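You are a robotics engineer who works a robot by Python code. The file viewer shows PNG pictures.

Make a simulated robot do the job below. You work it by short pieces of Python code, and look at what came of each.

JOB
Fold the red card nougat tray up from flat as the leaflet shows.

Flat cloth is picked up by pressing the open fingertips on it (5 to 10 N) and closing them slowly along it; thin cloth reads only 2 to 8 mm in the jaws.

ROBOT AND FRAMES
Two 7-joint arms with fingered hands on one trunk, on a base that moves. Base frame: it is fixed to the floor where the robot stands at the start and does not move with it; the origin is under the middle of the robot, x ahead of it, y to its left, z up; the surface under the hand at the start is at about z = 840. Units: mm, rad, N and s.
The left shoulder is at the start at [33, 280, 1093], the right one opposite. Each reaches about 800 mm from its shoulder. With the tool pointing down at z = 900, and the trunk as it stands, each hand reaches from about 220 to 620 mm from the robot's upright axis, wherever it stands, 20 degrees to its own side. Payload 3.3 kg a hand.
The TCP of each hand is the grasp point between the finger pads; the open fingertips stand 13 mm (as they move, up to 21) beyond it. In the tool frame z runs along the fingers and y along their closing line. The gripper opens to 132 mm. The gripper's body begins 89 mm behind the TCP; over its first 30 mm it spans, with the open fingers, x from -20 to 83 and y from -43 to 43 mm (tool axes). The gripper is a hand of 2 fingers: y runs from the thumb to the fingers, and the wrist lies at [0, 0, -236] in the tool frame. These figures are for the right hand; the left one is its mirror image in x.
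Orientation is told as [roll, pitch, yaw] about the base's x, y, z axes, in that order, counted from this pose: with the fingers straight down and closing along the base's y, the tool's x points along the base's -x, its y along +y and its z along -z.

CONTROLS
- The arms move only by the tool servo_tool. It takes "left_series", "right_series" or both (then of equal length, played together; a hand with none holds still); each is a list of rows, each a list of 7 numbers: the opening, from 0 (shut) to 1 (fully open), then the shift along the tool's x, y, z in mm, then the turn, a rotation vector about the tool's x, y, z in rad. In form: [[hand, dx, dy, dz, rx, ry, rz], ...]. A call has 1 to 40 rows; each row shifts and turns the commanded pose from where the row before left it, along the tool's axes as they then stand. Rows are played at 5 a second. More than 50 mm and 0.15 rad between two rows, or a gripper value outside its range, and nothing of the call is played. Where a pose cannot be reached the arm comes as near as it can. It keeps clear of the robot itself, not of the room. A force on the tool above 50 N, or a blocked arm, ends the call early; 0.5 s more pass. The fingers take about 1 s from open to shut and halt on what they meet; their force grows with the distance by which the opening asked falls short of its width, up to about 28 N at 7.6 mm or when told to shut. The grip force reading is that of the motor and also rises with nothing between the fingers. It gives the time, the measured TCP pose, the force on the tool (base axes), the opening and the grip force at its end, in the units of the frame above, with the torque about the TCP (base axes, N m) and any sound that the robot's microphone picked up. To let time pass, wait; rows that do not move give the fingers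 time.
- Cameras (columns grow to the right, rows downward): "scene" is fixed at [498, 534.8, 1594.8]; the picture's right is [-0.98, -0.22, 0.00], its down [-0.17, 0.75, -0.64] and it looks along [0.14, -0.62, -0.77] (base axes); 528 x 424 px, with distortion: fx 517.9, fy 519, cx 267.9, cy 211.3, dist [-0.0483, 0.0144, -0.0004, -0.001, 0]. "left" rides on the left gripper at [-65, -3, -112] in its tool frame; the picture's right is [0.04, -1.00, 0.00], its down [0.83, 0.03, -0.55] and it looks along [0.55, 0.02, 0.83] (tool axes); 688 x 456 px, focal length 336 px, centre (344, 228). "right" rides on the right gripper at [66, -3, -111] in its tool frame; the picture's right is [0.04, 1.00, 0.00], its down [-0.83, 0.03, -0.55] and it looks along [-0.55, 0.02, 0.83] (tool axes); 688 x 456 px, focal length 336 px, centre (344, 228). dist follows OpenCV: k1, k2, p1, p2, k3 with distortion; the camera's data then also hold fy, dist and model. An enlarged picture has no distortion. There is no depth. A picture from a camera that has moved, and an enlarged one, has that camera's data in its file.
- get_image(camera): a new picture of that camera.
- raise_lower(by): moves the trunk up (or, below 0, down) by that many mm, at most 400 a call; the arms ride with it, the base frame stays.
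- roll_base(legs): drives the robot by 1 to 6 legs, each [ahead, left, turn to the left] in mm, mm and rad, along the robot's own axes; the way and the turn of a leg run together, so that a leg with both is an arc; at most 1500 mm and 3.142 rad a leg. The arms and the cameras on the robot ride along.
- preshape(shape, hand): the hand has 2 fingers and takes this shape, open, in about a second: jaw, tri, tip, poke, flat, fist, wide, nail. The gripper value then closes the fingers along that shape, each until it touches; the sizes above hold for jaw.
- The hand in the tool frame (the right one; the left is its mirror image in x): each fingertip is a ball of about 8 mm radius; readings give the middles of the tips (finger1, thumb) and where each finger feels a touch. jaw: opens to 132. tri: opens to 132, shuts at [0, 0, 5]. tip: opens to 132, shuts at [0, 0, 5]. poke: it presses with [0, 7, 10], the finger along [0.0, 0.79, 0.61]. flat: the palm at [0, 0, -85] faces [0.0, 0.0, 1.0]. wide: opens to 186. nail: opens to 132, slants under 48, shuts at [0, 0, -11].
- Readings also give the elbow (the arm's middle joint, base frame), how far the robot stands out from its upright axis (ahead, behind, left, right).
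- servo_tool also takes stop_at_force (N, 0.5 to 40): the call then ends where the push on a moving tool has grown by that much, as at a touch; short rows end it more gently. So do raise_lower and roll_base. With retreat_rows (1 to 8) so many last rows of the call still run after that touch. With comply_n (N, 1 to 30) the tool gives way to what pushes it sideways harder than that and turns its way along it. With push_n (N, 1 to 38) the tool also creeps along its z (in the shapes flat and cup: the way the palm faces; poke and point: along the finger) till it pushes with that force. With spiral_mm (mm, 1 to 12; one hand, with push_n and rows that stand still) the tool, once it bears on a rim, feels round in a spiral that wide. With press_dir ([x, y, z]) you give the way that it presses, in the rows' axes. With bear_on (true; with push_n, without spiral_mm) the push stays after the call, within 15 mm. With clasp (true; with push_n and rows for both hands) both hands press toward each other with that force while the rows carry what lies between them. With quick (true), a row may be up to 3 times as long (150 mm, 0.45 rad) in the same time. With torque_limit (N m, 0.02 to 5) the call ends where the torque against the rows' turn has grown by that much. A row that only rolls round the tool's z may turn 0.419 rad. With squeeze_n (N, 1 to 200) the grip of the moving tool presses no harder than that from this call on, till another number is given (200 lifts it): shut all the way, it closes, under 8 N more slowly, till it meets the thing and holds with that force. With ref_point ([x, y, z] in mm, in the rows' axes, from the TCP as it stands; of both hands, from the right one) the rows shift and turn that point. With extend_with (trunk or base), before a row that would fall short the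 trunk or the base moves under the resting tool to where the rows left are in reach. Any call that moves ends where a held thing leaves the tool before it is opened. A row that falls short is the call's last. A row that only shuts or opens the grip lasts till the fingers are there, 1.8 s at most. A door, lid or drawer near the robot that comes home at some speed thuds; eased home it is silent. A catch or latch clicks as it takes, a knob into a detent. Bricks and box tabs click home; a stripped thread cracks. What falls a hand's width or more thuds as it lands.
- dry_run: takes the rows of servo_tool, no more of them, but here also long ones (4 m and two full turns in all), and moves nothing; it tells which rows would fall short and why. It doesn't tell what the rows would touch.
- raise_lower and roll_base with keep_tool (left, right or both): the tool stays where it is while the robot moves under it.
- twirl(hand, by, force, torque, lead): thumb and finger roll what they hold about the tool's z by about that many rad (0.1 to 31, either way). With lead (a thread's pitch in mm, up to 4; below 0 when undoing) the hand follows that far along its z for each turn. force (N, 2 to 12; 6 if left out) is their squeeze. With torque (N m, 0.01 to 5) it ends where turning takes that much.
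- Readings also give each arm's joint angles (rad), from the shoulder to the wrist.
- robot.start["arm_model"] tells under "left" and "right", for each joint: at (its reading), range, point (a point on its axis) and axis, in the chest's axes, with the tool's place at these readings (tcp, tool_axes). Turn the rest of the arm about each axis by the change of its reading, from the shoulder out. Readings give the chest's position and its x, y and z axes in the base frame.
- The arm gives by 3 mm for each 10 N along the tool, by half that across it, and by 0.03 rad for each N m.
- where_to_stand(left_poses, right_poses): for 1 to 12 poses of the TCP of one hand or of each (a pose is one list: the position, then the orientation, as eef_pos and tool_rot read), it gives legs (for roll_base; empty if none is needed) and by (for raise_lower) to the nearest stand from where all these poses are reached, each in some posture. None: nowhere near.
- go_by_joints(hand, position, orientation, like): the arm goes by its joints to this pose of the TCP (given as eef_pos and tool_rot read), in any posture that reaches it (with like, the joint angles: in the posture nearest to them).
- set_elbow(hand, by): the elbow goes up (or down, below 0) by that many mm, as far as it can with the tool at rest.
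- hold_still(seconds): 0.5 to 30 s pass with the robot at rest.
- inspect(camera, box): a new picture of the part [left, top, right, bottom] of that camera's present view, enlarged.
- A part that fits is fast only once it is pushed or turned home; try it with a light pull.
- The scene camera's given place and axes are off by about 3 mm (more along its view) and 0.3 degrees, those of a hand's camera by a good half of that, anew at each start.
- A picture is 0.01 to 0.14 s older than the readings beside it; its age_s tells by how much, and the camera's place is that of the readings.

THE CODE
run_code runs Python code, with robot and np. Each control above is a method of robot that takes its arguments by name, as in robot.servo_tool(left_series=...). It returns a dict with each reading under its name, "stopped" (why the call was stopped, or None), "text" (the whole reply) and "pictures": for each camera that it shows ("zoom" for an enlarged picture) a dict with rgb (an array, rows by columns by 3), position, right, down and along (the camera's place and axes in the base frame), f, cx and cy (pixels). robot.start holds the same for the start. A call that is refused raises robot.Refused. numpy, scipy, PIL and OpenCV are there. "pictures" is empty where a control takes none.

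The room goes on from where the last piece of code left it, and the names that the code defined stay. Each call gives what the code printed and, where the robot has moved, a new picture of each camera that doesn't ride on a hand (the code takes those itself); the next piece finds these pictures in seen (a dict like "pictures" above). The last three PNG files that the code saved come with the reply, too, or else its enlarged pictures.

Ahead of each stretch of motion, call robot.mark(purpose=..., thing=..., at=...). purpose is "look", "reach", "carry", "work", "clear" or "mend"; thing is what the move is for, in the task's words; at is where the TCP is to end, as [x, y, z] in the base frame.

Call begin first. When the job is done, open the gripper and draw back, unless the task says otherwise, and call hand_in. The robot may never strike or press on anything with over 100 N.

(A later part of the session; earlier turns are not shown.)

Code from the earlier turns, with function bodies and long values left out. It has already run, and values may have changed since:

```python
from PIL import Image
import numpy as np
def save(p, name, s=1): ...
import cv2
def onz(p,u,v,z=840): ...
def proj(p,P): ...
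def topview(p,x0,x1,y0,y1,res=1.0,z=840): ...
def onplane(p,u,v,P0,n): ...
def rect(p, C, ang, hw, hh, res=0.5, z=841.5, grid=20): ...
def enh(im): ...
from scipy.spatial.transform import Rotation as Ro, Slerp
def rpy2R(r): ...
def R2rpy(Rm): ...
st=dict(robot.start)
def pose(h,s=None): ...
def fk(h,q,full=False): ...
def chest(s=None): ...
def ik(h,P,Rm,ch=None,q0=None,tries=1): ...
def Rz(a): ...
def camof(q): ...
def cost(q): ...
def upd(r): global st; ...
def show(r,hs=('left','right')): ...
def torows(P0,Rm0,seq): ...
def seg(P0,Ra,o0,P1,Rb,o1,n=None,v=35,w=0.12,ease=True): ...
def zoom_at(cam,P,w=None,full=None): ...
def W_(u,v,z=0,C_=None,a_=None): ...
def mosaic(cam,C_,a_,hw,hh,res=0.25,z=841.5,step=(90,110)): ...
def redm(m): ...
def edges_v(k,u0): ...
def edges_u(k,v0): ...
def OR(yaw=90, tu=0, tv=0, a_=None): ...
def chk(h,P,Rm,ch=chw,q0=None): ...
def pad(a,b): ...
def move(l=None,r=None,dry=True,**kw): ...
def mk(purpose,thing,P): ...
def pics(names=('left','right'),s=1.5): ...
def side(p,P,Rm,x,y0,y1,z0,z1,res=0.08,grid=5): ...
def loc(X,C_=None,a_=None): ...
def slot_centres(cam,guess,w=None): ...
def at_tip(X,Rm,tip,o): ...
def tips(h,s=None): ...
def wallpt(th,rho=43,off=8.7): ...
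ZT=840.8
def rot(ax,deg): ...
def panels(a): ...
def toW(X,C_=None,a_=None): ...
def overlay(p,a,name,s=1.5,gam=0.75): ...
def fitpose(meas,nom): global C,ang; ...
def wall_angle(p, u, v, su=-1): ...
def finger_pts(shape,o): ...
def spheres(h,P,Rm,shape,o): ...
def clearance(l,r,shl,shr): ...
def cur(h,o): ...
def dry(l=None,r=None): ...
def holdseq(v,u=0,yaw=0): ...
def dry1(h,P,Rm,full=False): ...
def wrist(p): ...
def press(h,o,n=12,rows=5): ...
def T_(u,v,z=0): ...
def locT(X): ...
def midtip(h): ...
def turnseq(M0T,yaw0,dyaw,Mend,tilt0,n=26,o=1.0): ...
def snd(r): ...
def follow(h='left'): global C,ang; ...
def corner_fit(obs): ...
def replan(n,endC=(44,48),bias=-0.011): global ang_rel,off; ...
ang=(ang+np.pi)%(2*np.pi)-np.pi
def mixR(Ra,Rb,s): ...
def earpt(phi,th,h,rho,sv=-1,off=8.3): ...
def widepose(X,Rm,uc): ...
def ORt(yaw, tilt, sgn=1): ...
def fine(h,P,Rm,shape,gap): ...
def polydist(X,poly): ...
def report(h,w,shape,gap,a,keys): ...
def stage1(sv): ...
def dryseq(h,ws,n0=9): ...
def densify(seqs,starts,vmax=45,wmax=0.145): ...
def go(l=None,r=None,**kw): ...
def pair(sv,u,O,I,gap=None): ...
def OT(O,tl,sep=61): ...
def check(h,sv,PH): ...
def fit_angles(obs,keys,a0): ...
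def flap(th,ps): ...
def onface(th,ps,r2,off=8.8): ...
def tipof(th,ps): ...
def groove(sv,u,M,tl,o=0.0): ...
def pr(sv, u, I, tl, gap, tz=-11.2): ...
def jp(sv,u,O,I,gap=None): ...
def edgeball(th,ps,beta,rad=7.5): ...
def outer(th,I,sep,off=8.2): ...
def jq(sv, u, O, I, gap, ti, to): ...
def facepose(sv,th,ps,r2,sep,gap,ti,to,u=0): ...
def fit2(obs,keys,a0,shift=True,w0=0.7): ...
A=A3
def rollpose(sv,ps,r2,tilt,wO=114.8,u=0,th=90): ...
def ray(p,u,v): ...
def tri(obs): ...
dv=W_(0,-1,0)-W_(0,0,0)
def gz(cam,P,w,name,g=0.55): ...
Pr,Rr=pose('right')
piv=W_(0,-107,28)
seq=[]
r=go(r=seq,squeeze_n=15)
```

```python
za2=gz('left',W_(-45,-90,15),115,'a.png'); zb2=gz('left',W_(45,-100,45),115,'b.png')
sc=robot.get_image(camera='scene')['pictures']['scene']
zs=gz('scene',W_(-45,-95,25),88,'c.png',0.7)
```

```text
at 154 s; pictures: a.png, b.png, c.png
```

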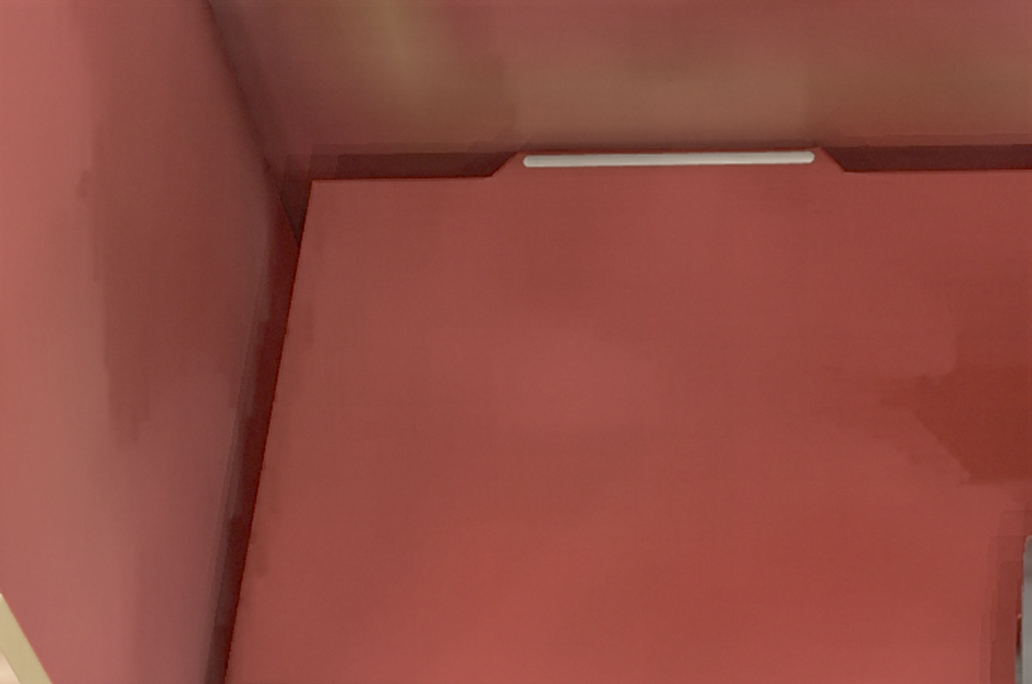

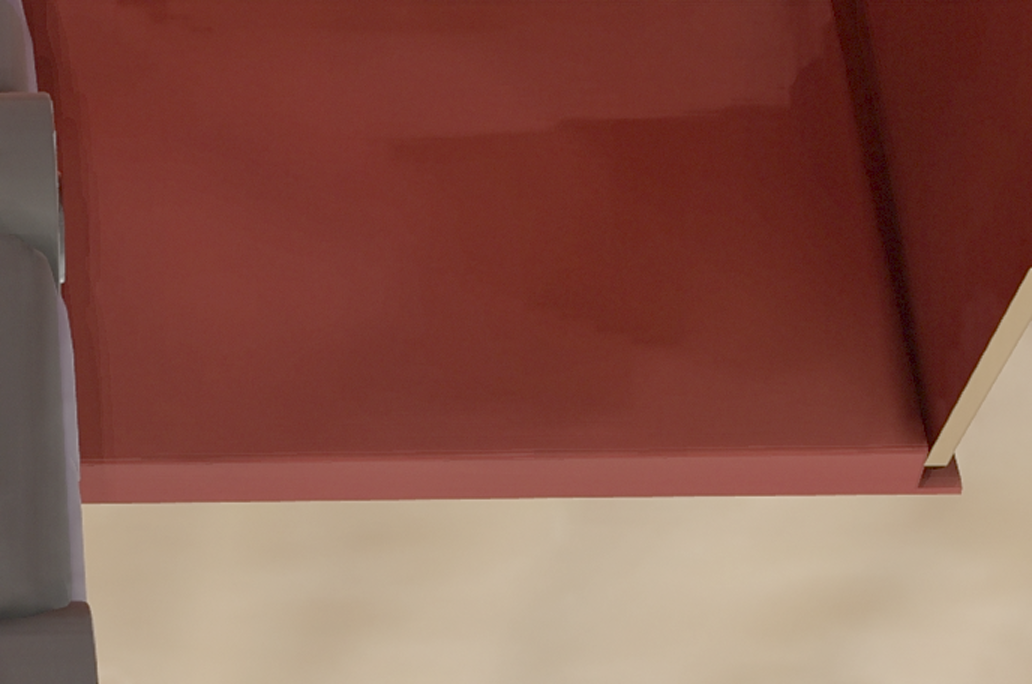

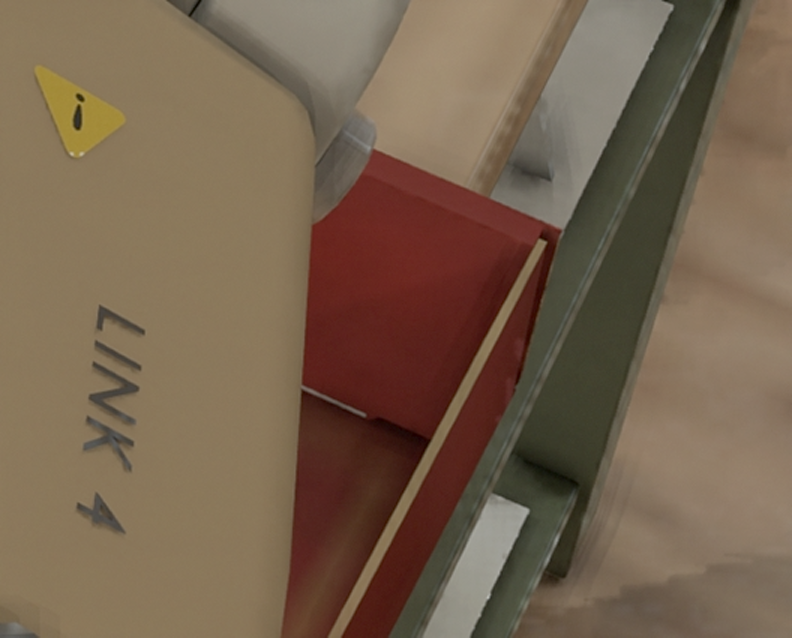

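```python
Pl,Rl=pose('left')
R=[jp(-1,0,(115,27),(71.6,31)),jp(-1,0,(115,27),(71.6,31)),jp(-1,0,(115,23),(71.3,23)),jp(-1,0,(114.8,18.5),(77.5,18.5)),jp(-1,0,(114.8,18),(84,18)),jp(-1,0,(114.5,18),(90,18)),jp(-1,0,(112.3,18),(95.7,18)),jp(-1,0,(112.3,18),(95.7,18))]
R[1]=(R[1][0],R[1][1],R[0][2]); R[2]=(R[2][0],R[2][1],R[0][2])
L=[(Pl+[0,0,2],Rl,157/186)]*3
mk('mend','right inner wall of the tray',R[2][0])
r=go(l=L,r=R[:3],squeeze_n=20)
print(tips('right'),r.get('right_touch'),tips('left'))
P_=pics(('left','right'))
```

```text
t 155.6 stopped: None
left [546.9 153.5 875.2] [0.   0.14 1.3 ] F [0.3 1.3 2.2] open 154.0 g 2.2
right [506.2  22.8 868.1] [ 0.    0.01 -0.3 ] F [-0.8 -0.1  0.6] open 27.3 g 0.2
[array([ -1.67, -73.13,  22.94]), array([  -1.81, -109.13,   25.57])] [[-0.2, 14.0, 6.8], [-0.4, -7.7, 2.2]] [array([-81.87,  41.81,  33.1 ]), array([84.96, 46.68, 35.9 ])]
at 156 s; pictures: scene, l.png, r.png
```

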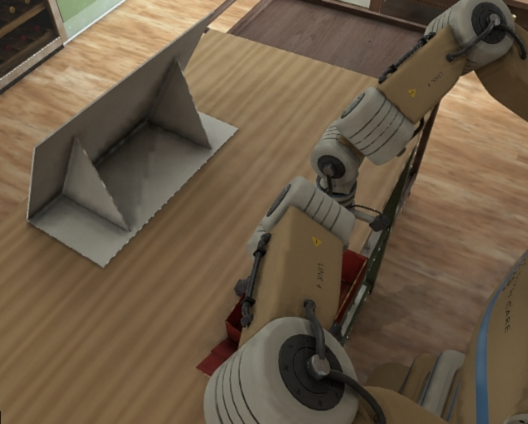

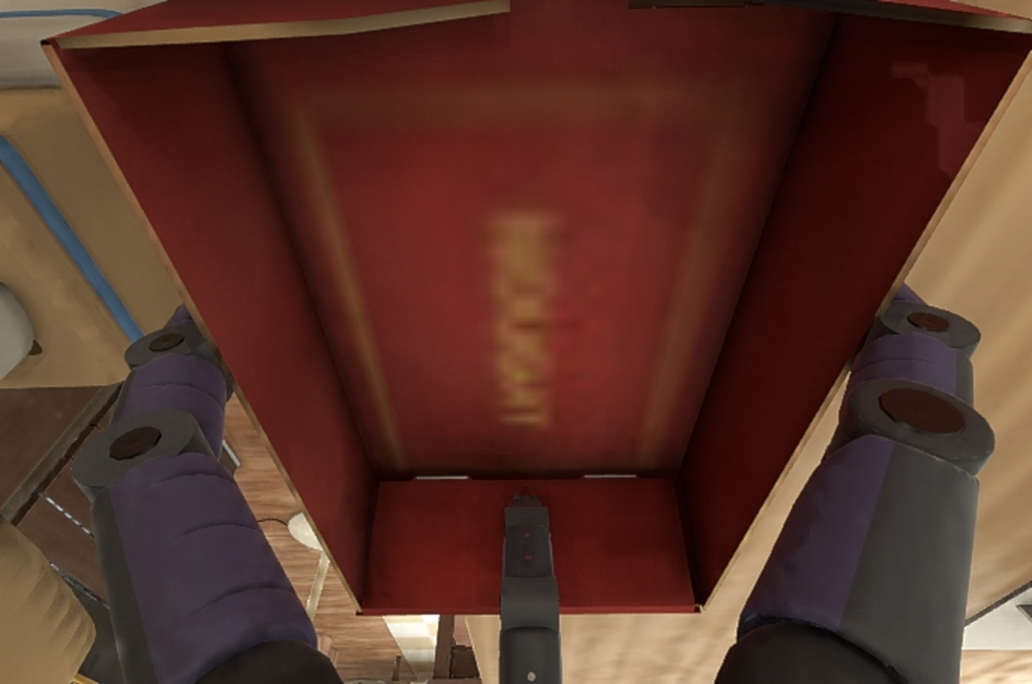

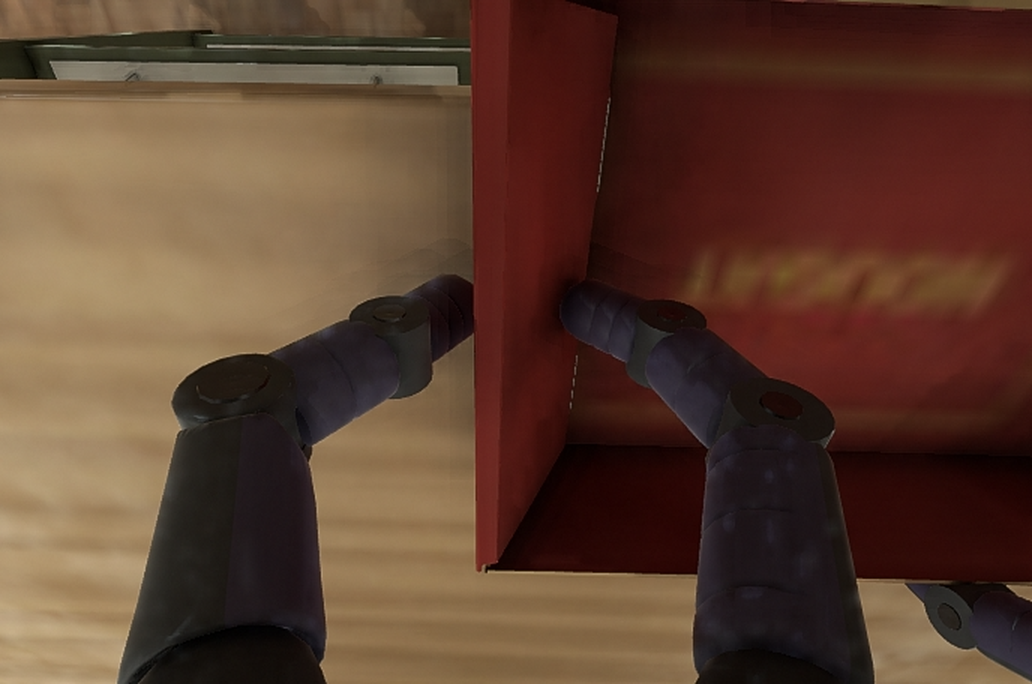

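```python
pl=P_['left']; pr_=P_['right']
print(st['right_fingertips'],loc(pose('right')[0]))
A4=fit2([(pr_,477,571,'r',2),(pr_,566,443,'r2',2),(pr_,618,14,'r2',3),(pr_,486,572,'f',1)],['r','r*','f'],dict(A,r=90,r1=75,r2=75,f=88),w0=0.3)
for (u,v) in((47,42),(358,611),(700,609)):
    print(loc(onz(pl,u/1.5,v/1.5,ZT+52.4)).round(1))
overlay(pr_,A4,'r.png'); overlay(pl,A4,'l.png')
```

```text
[[-0.1, 19.6, 4.4], [-0.2, -16.4, 1.7]] [ -1.88 -92.74  27.3 ]
{'r': 90.1, 'r*': 151.2, 'f': 85.0} shift [-1.2  4.  -2.1] [ 2. -3. -2.  6. -0. -1. -0.  0. -0.  1. -1.]
[-68.1 108.6  52.4]
[-68.8 -99.6  52.4]
[  74.5 -101.1   52.4]
at 156 s; pictures: r.png, l.png
```

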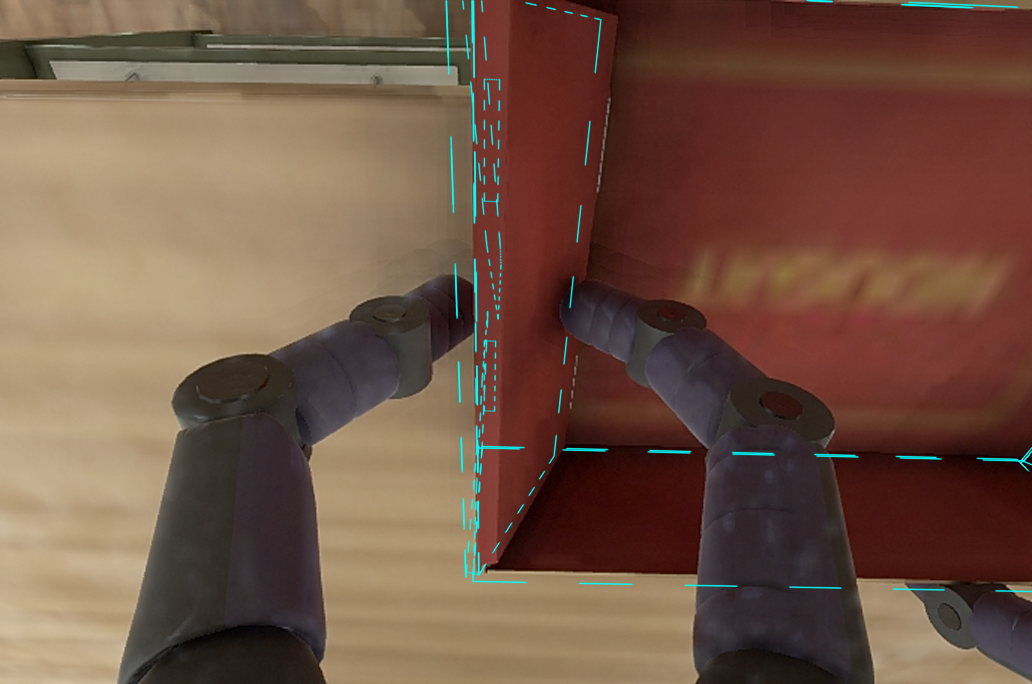

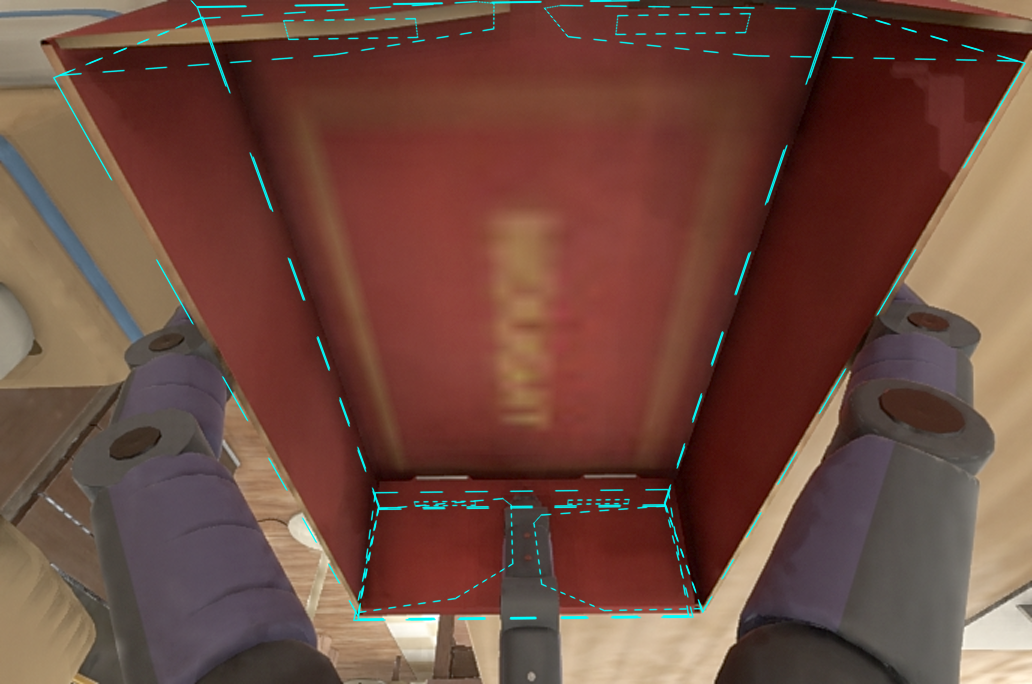

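```python
C=W_(0,4.3,0)[:2]
Pl,Rl=pose('left'); du=W_(1,0,0)-W_(0,0,0)
R=[jp(-1,0,(115.5,19),(72,19),27),jp(-1,0,(115.5,17.5),(78,17.5)),jp(-1,0,(115,17.5),(84,17.5)),jp(-1,0,(114.5,17.5),(90,17.5)),jp(-1,0,(112.3,17.5),(95.7,17.5)),jp(-1,0,(112.3,17.5),(95.7,17.5)),jp(-1,0,(112.3,17.5),(95.7,17.5))]
L=[(Pl-2*du,Rl,157/186)]*len(R)
mk('work','right inner wall of the tray',R[-1][0])
r=go(l=L,r=R,squeeze_n=20)
print(tips('right'),r.get('right_touch'),tips('left'),r.get('right_mean force'))
P_=pics(('left','right'))
```

```text
t 157.3 stopped: None
left [546.2 152.1 874.3] [-0.    0.14  1.3 ] F [ 0.1 -1.   1. ] open 151.1 g 0.4
right [508.   13.3 863.9] [ 0.   -0.01 -0.3 ] F [1.7 0.5 2.8] open 12.0 g 20.2
[array([  3.42, -97.09,  20.8 ]), array([   2.63, -113.79,   21.6 ])] [[0.1, 4.2, 3.0], [-0.3, -1.9, 2.0]] [array([-84.83,  36.13,  33.3 ]), array([85.37, 41.89, 36.55])] [0.56, 0.52, 0.69]
at 157 s; pictures: scene, l.png, r.png
```

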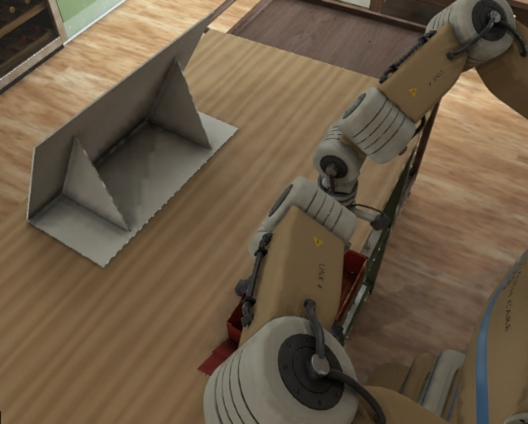

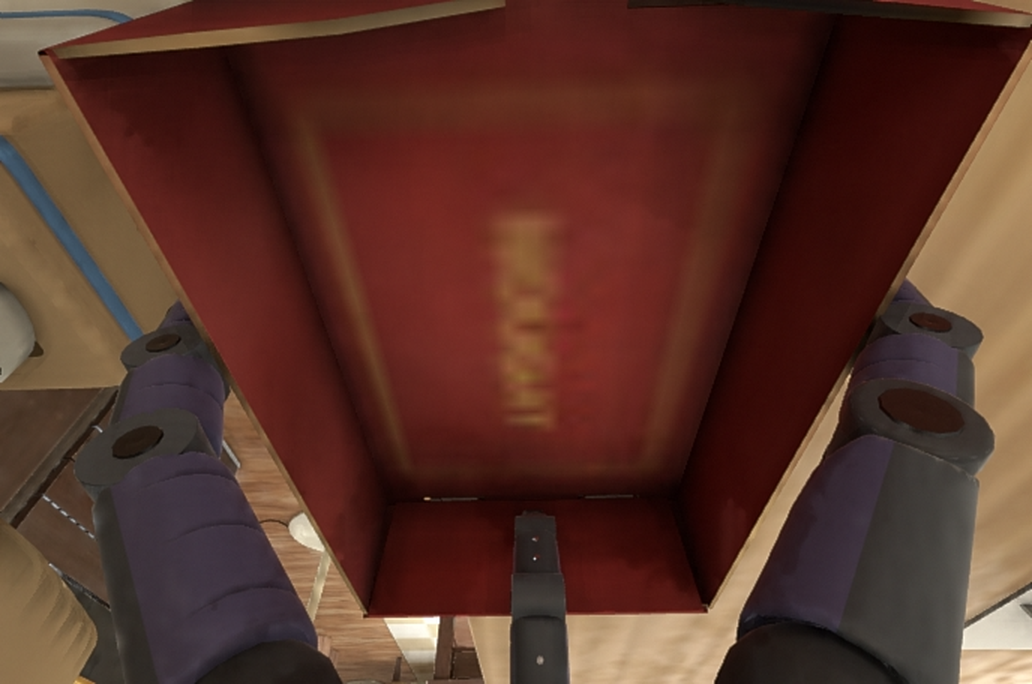

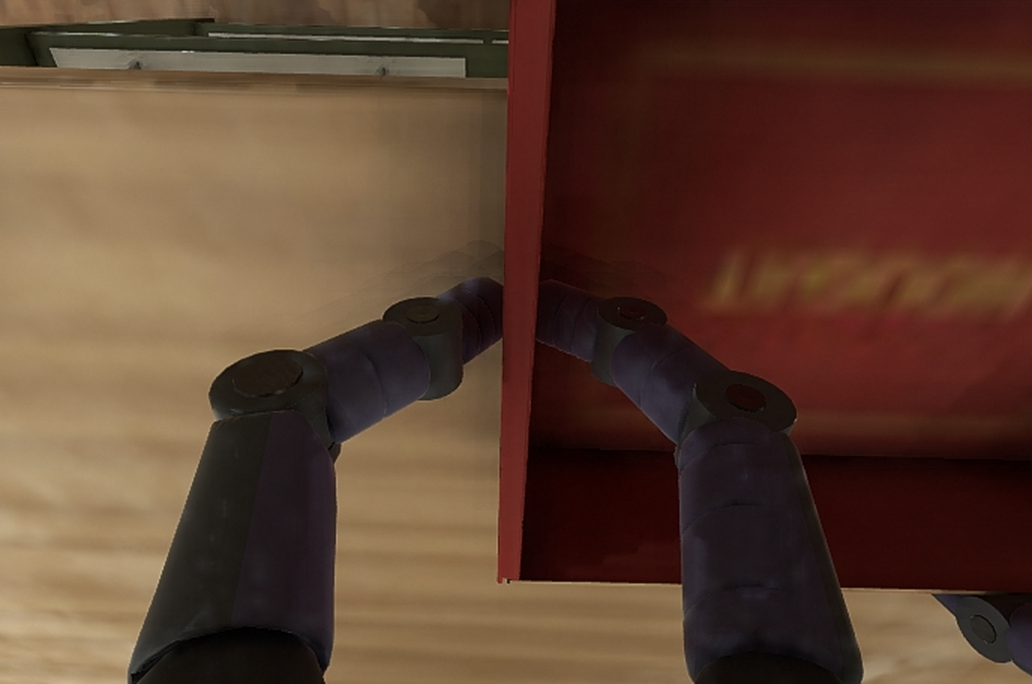

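```python
print(r['text'])
za=gz('left',W_(-40,-100,5),115,'a.png'); zb=gz('left',W_(45,-100,5),115,'b.png'); zc=gz('left',W_(45,-100,45),115,'c.png')
```

```text
clock: 157.3
left_eef_pos: [546.2, 152.1, 874.3]
left_tool_rot: [-0.001, 0.137, 1.301]
left_contact_force: [0.1, -1.0, 1.0]
left_mean force: [-0.53, -1.1, 0.41]
left_ft_torque: [0.02, -0.01, -0.03]
left_opening: 151.1
left_grip_force: 0.4
left_shape: wide
left_fingertips: [[-0.1, 83.4, 0.1], [-0.8, -86.9, -3.1]]
left_touch: [[0.2, 69.4, -18.9], [-0.8, -75.4, -19.4]]
left_joint angles: [2.19, 0.251, -1.894, 1.785, -1.129, 0.471, 0.026]
left_elbow: [513.0, 394.9, 1211.6]
right_eef_pos: [508.0, 13.3, 863.9]
right_tool_rot: [0.0, -0.006, -0.296]
right_contact_force: [1.7, 0.5, 2.8]
right_mean force: [0.56, 0.52, 0.69]
right_ft_torque: [-0.01, 0.01, 0.02]
right_opening: 12.0
right_grip_force: 20.2
right_shape: jaw
right_fingertips: [[-0.8, 8.5, 2.3], [0.0, -8.2, 1.5]]
right_touch: [[0.1, 4.2, 3.0], [-0.3, -1.9, 2.0]]
right_joint angles: [2.199, -0.073, -1.943, 1.527, -1.178, 0.559, 1.627]
right_elbow: [359.2, -136.3, 1210.2]
left joints allow a turn about the tool's z of: [3.316, -2.967]
right joints allow a turn about the tool's z of: [1.396, -3.665]
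trunk travel left (down, up): [-350.0, 411.0]
robot x, y, heading: [146.7, 163.3, -0.273]
stands out: [483.0, 293.0, 385.0, 336.0]
chest position: [165.8, 159.2, 1068.5]
chest axes: [[0.9585, -0.2736, -0.0799], [0.2744, 0.9616, -0.0005], [0.077, -0.0215, 0.9968]]
at 157 s; pictures: a.png, b.png, c.png
```

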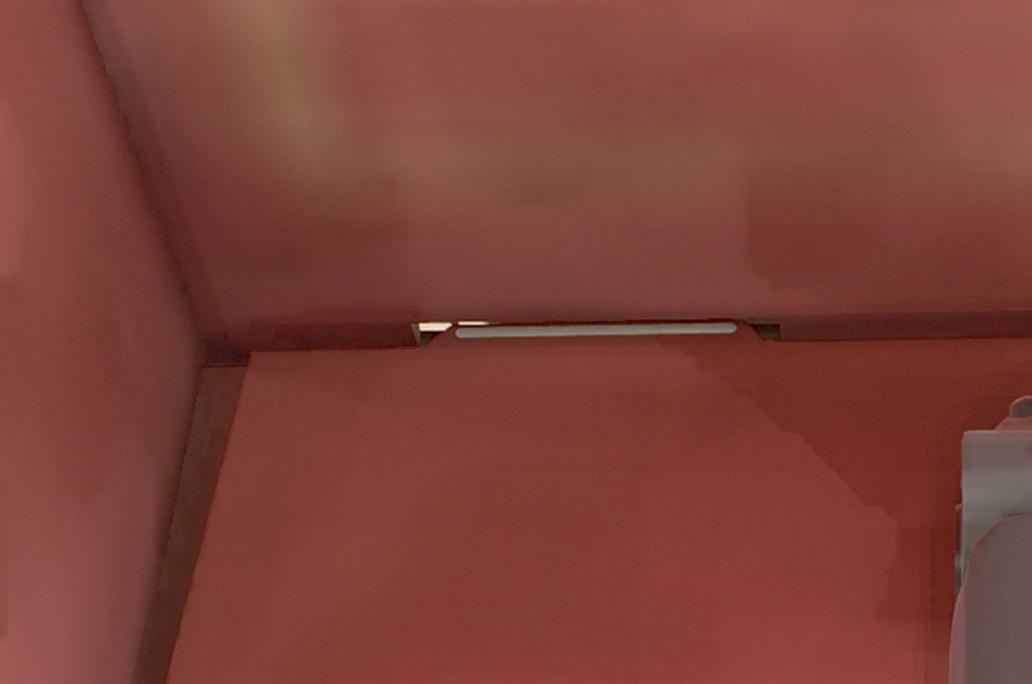

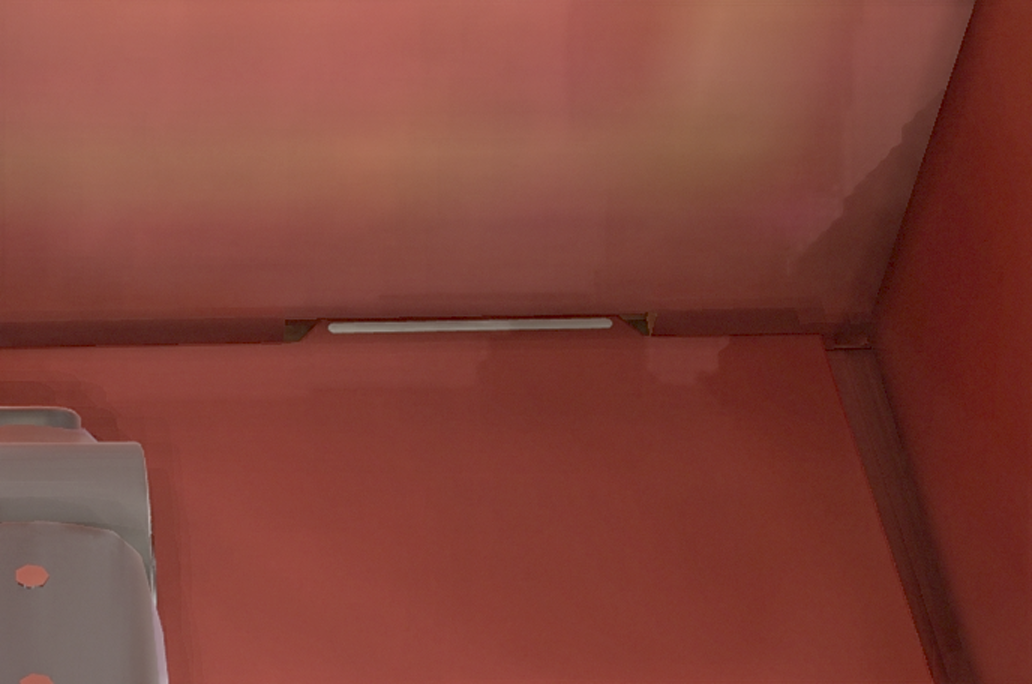

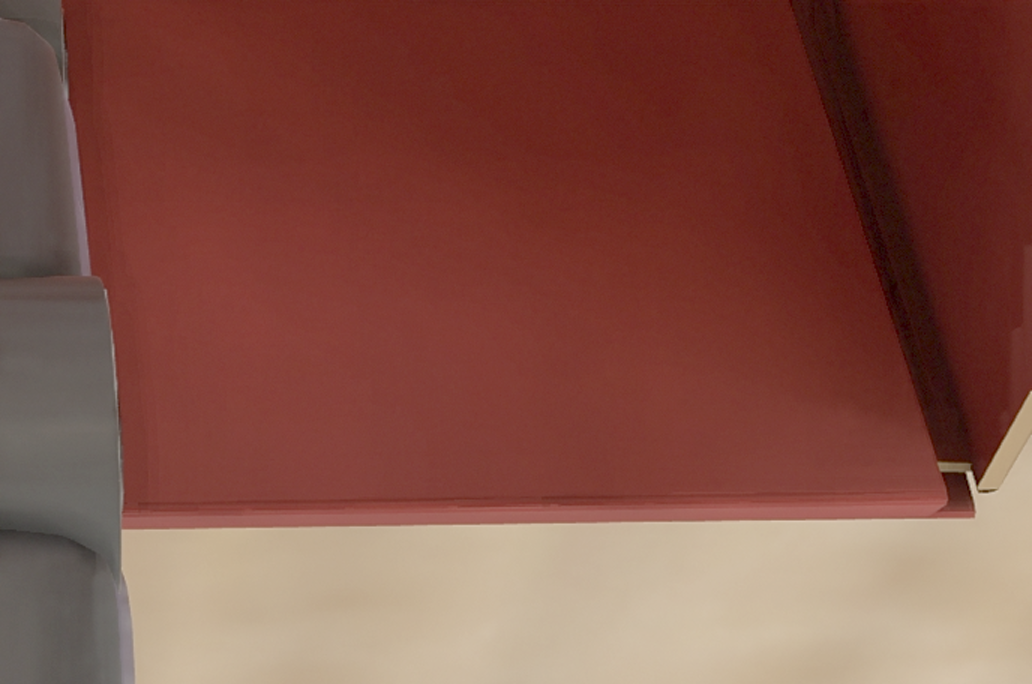

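```python
Pr,Rr=pose('right'); piv=W_(0,-107,21)
seq=[]
for d,dn in((-3,1.5),(-6,3.5),(-8,5.5),(-8,7),(-8,7),(-8,7)):
    Q=Ro.from_rotvec(np.radians(d)*(W_(1,0,0)-W_(0,0,0))).as_matrix()
    seq.append((piv+Q@(Pr-piv)-[0,0,dn],Q@Rr,0))
print(clearance(cur('left',1.0),seq,'jaw','jaw'))
mk('work','right inner wall of the tray',seq[-1][0])
r=go(r=seq,squeeze_n=20,stop_at_force=28)
print(tips('right'),r.get('right_touch'),r.get('right_mean force'),r.get('left_mean force'),[k for k in r if k not in st])
za=gz('left',W_(-40,-100,5),115,'a.png'); zb=gz('left',W_(45,-100,5),115,'b.png'); zc=gz('left',W_(45,-100,45),115,'c.png')
```

```text
[50. 42. 34. 34. 34. 34.]
t 158.9 stopped: None
left [546.1 152.6 874.2] [-0.    0.14  1.3 ] F [ 1.  -0.3  1.6] open 151.2 g 0.8
right [507.8  14.5 863.2] [-0.14 -0.   -0.29] F [ 0.7  2.  17.6] open 12.1 g 19.4
[array([  1.83, -96.25,  20.03]), array([   2.12, -112.83,   22.05])] [[0.0, 4.1, 3.4], [-0.4, -0.9, 0.6]] [-0.9, 1.19, 16.2] [-0.26, -0.59, 0.49] []
at 159 s; pictures: scene, a.png, b.png, c.png
```

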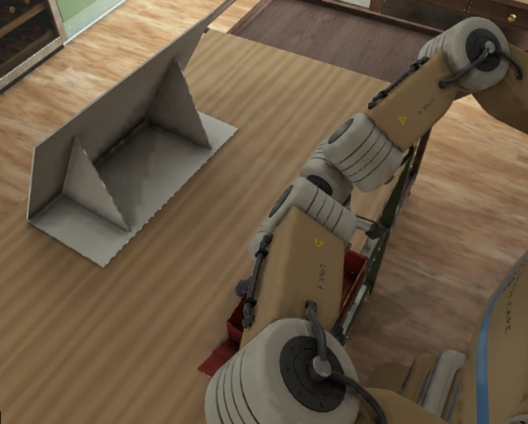

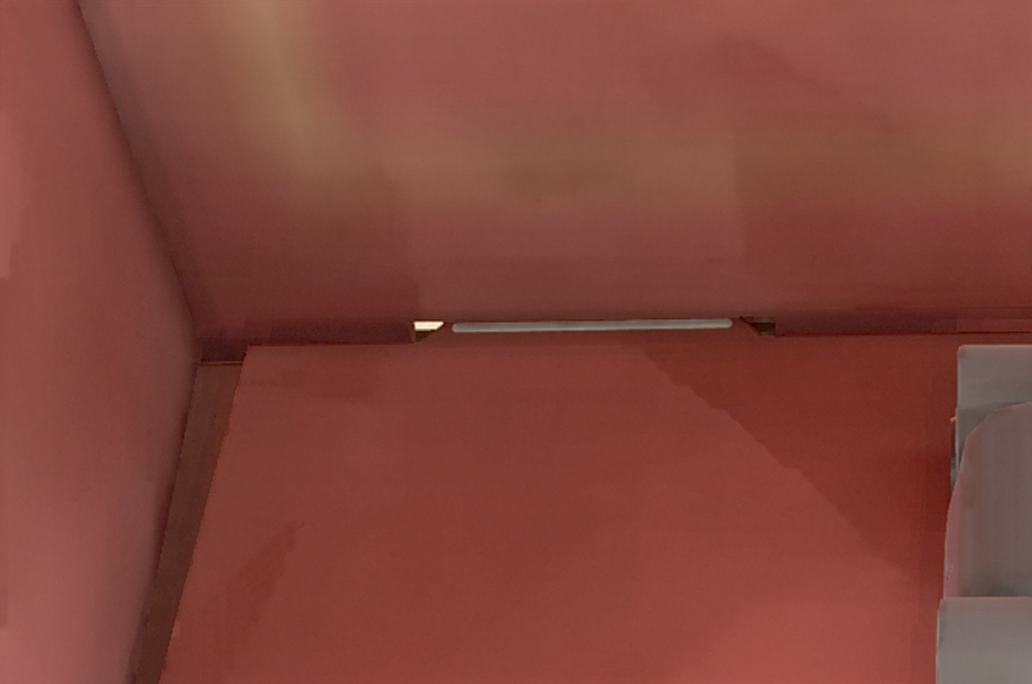

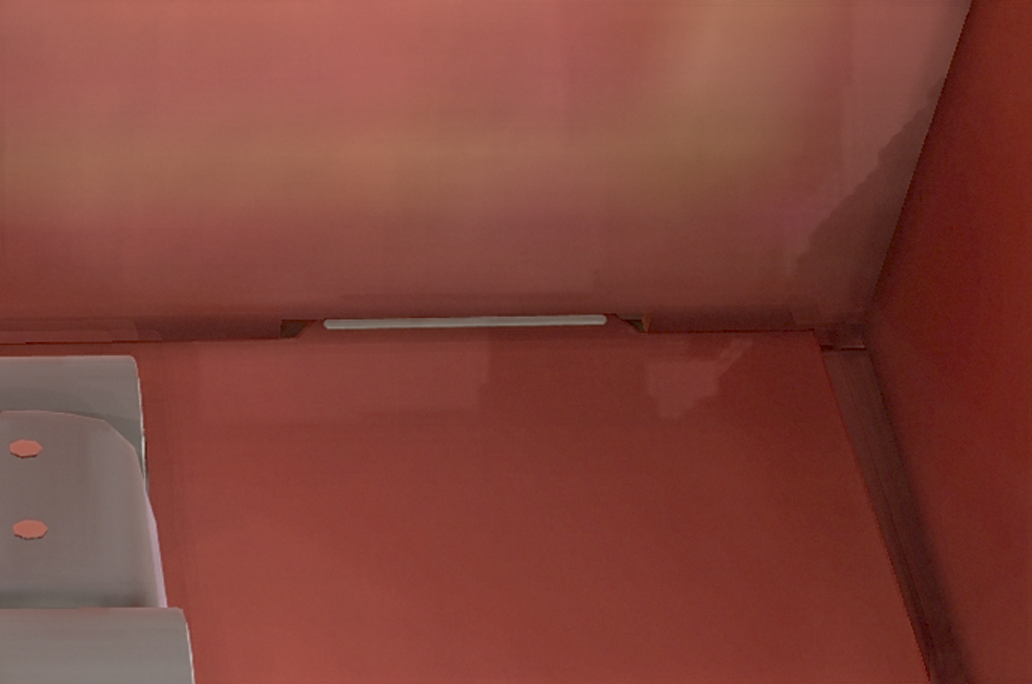

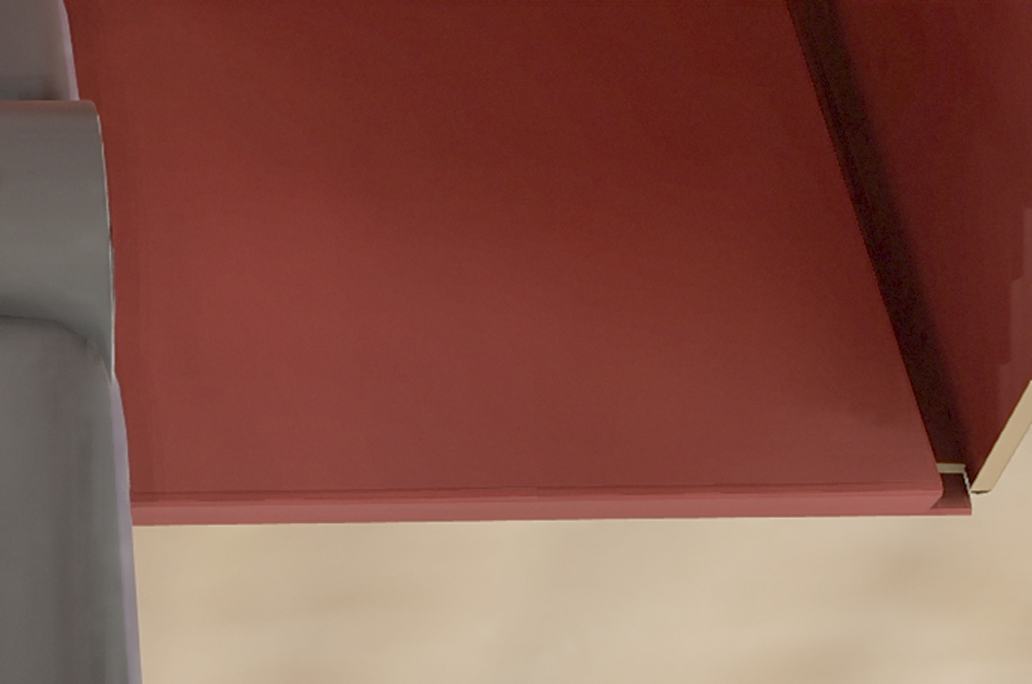

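```python
print([l for l in r['text'].split('\n') if not any(l.startswith(k) for k in('left','right'))])
Pr,Rr=pose('right')
mk('work','right inner wall of the tray',Pr)
r=go(r=[(Pr,Rr,0)]*4,squeeze_n=4)
print(tips('right'),r.get('right_touch'),r.get('right_mean force'),r.get('left_mean force'))
print([l for l in r['text'].split('\n') if not any(l.startswith(k) for k in('left','right'))])
za=gz('left',W_(-40,-100,5),115,'a.png'); zb=gz('left',W_(45,-100,5),115,'b.png'); zc=gz('left',W_(45,-100,45),115,'c.png')
```

```text
['clock: 158.9', 'trunk travel left (down, up): [-350.0, 411.0]', 'robot x, y, heading: [146.7, 163.3, -0.273]', 'stands out: [483.0, 293.0, 386.0, 342.0]', 'chest position: [166.2, 160.6, 1067.9]', 'chest axes: [[0.9585, -0.2736, -0.0796], [0.2744, 0.9616, -0.0009], [0.0768, -0.0209, 0.9968]]']
t 160.2 stopped: None
left [546.3 152.5 874.3] [-0.    0.14  1.3 ] F [-0.4 -0.3  0.9] open 151.2 g 0.5
right [507.3  13.  858.6] [-0.14  0.   -0.29] F [ 0.3 -0.4  2.8] open 10.8 g 4.7
>> heard: click, click
[array([  2.16, -94.7 ,  12.63]), array([   1.9 , -115.41,   16.92])] [[0.1, 5.1, 5.8], [0.3, -1.8, 1.1]] [0.04, 0.97, 10.28] [-0.13, -0.7, 0.9]
['clock: 160.2', 'trunk travel left (down, up): [-350.0, 411.0]', 'robot x, y, heading: [146.7, 163.3, -0.273]', 'stands out: [483.0, 293.0, 386.0, 342.0]', 'chest position: [165.5, 160.1, 1067.6]', 'chest axes: [[0.9585, -0.2736, -0.0807], [0.2744, 0.9616, -0.0008], [0.0778, -0.0214, 0.9967]]', 'heard: click, click']
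at 160 s; pictures: scene, a.png, b.png, c.png
```

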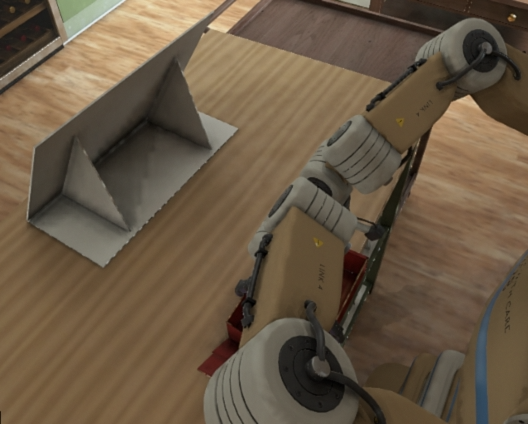

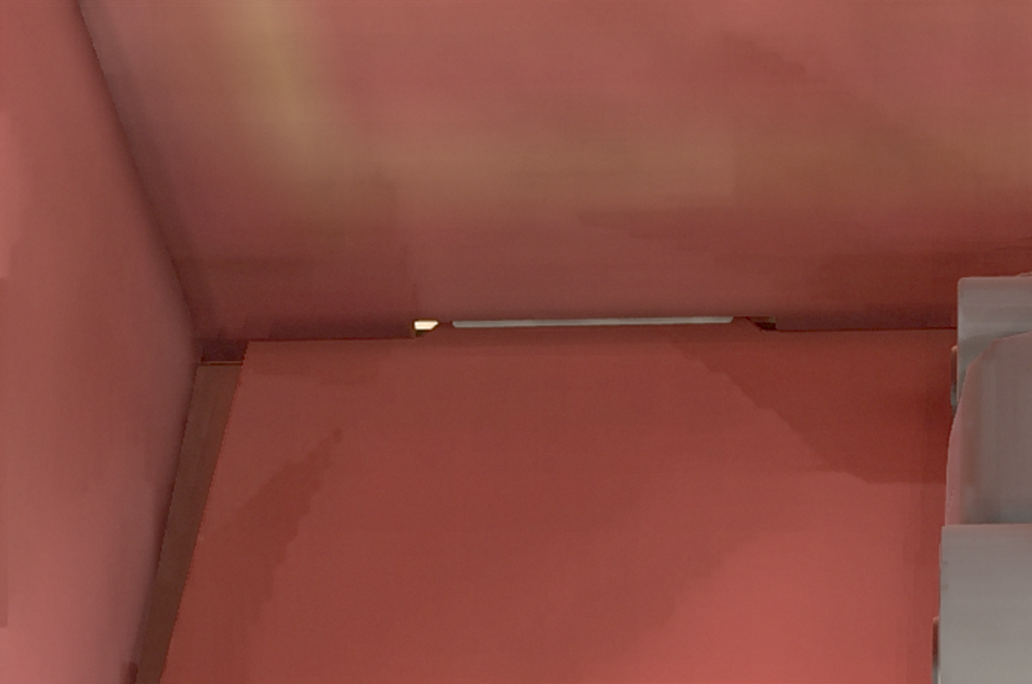

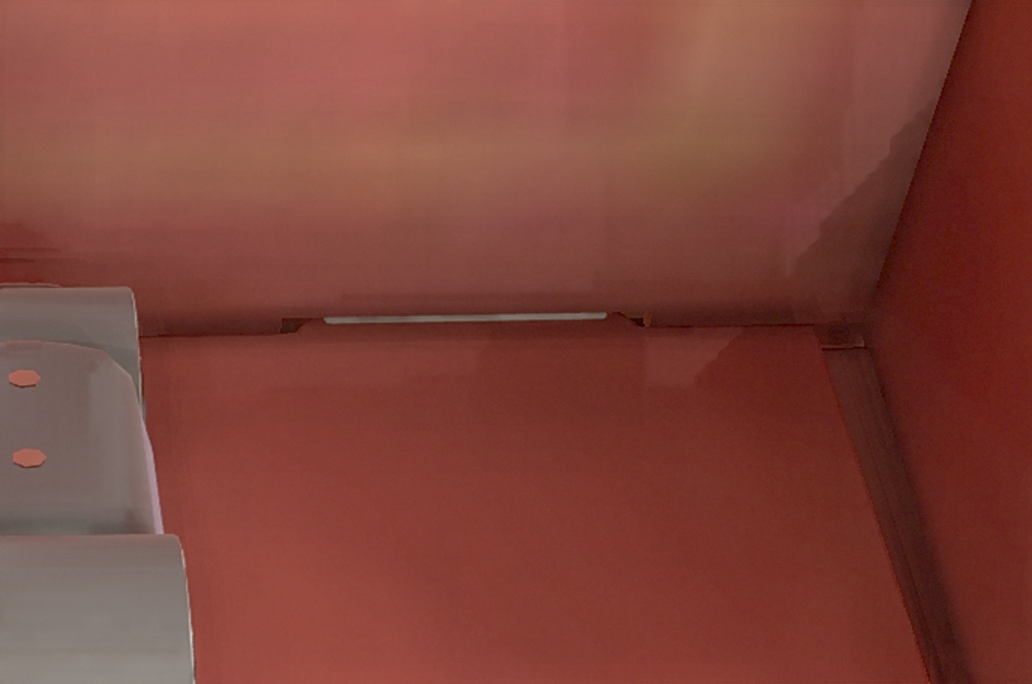

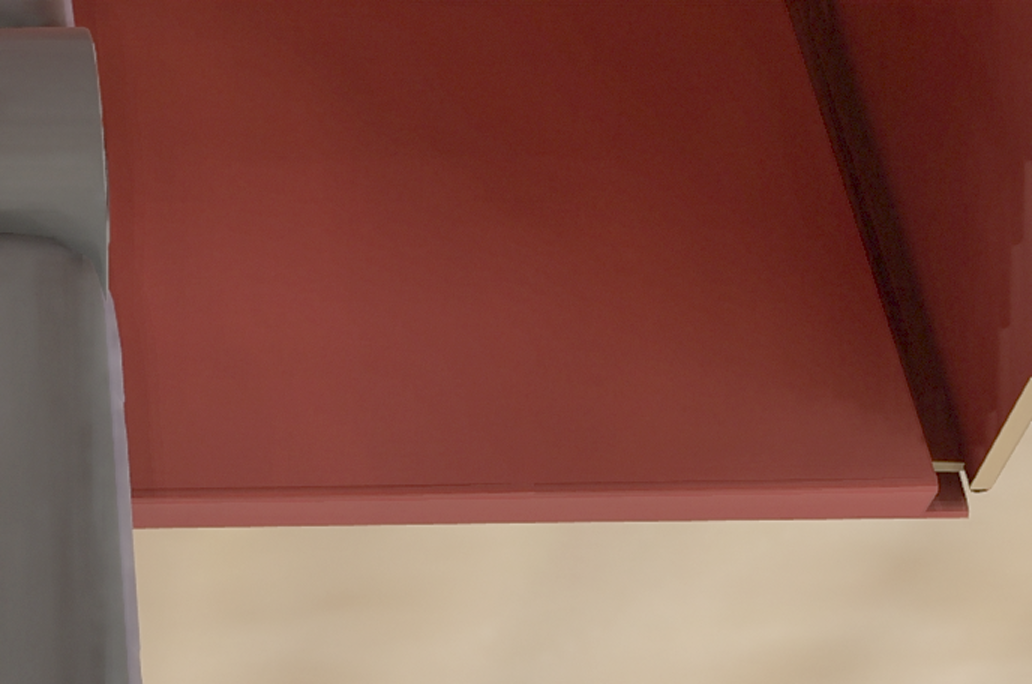

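```python
P_=pics(('left','right')); pl=P_['left']
A=dict(A,r=90,r1=90,r2=90,nr=90,fr=90,n=89,f=86,nl=85,fl=80,l=45)
overlay(pl,A,'l.png')
zs=zoom_at('scene',W_(30,150,40),w=130); overlay(zs,A,'r.png')
print(robot.dry_run(left_series=[[20/186,0,0,-60,0,0,0]])['text'])
print(loc(pose('right')[0]),loc(pose('left')[0]),locT(W_(0,0,0)))
```

```text
every row is in reach
left fingertips at the last pose, as now bent (base frame): [[467.0, 183.0, 933.0], [631.0, 138.0, 936.0]]
[   2.03 -106.08   17.8 ] [-1.48 38.72 33.5 ] [49.66 49.38  0.  ]
at 160 s; pictures: scene, l.png, r.png
```

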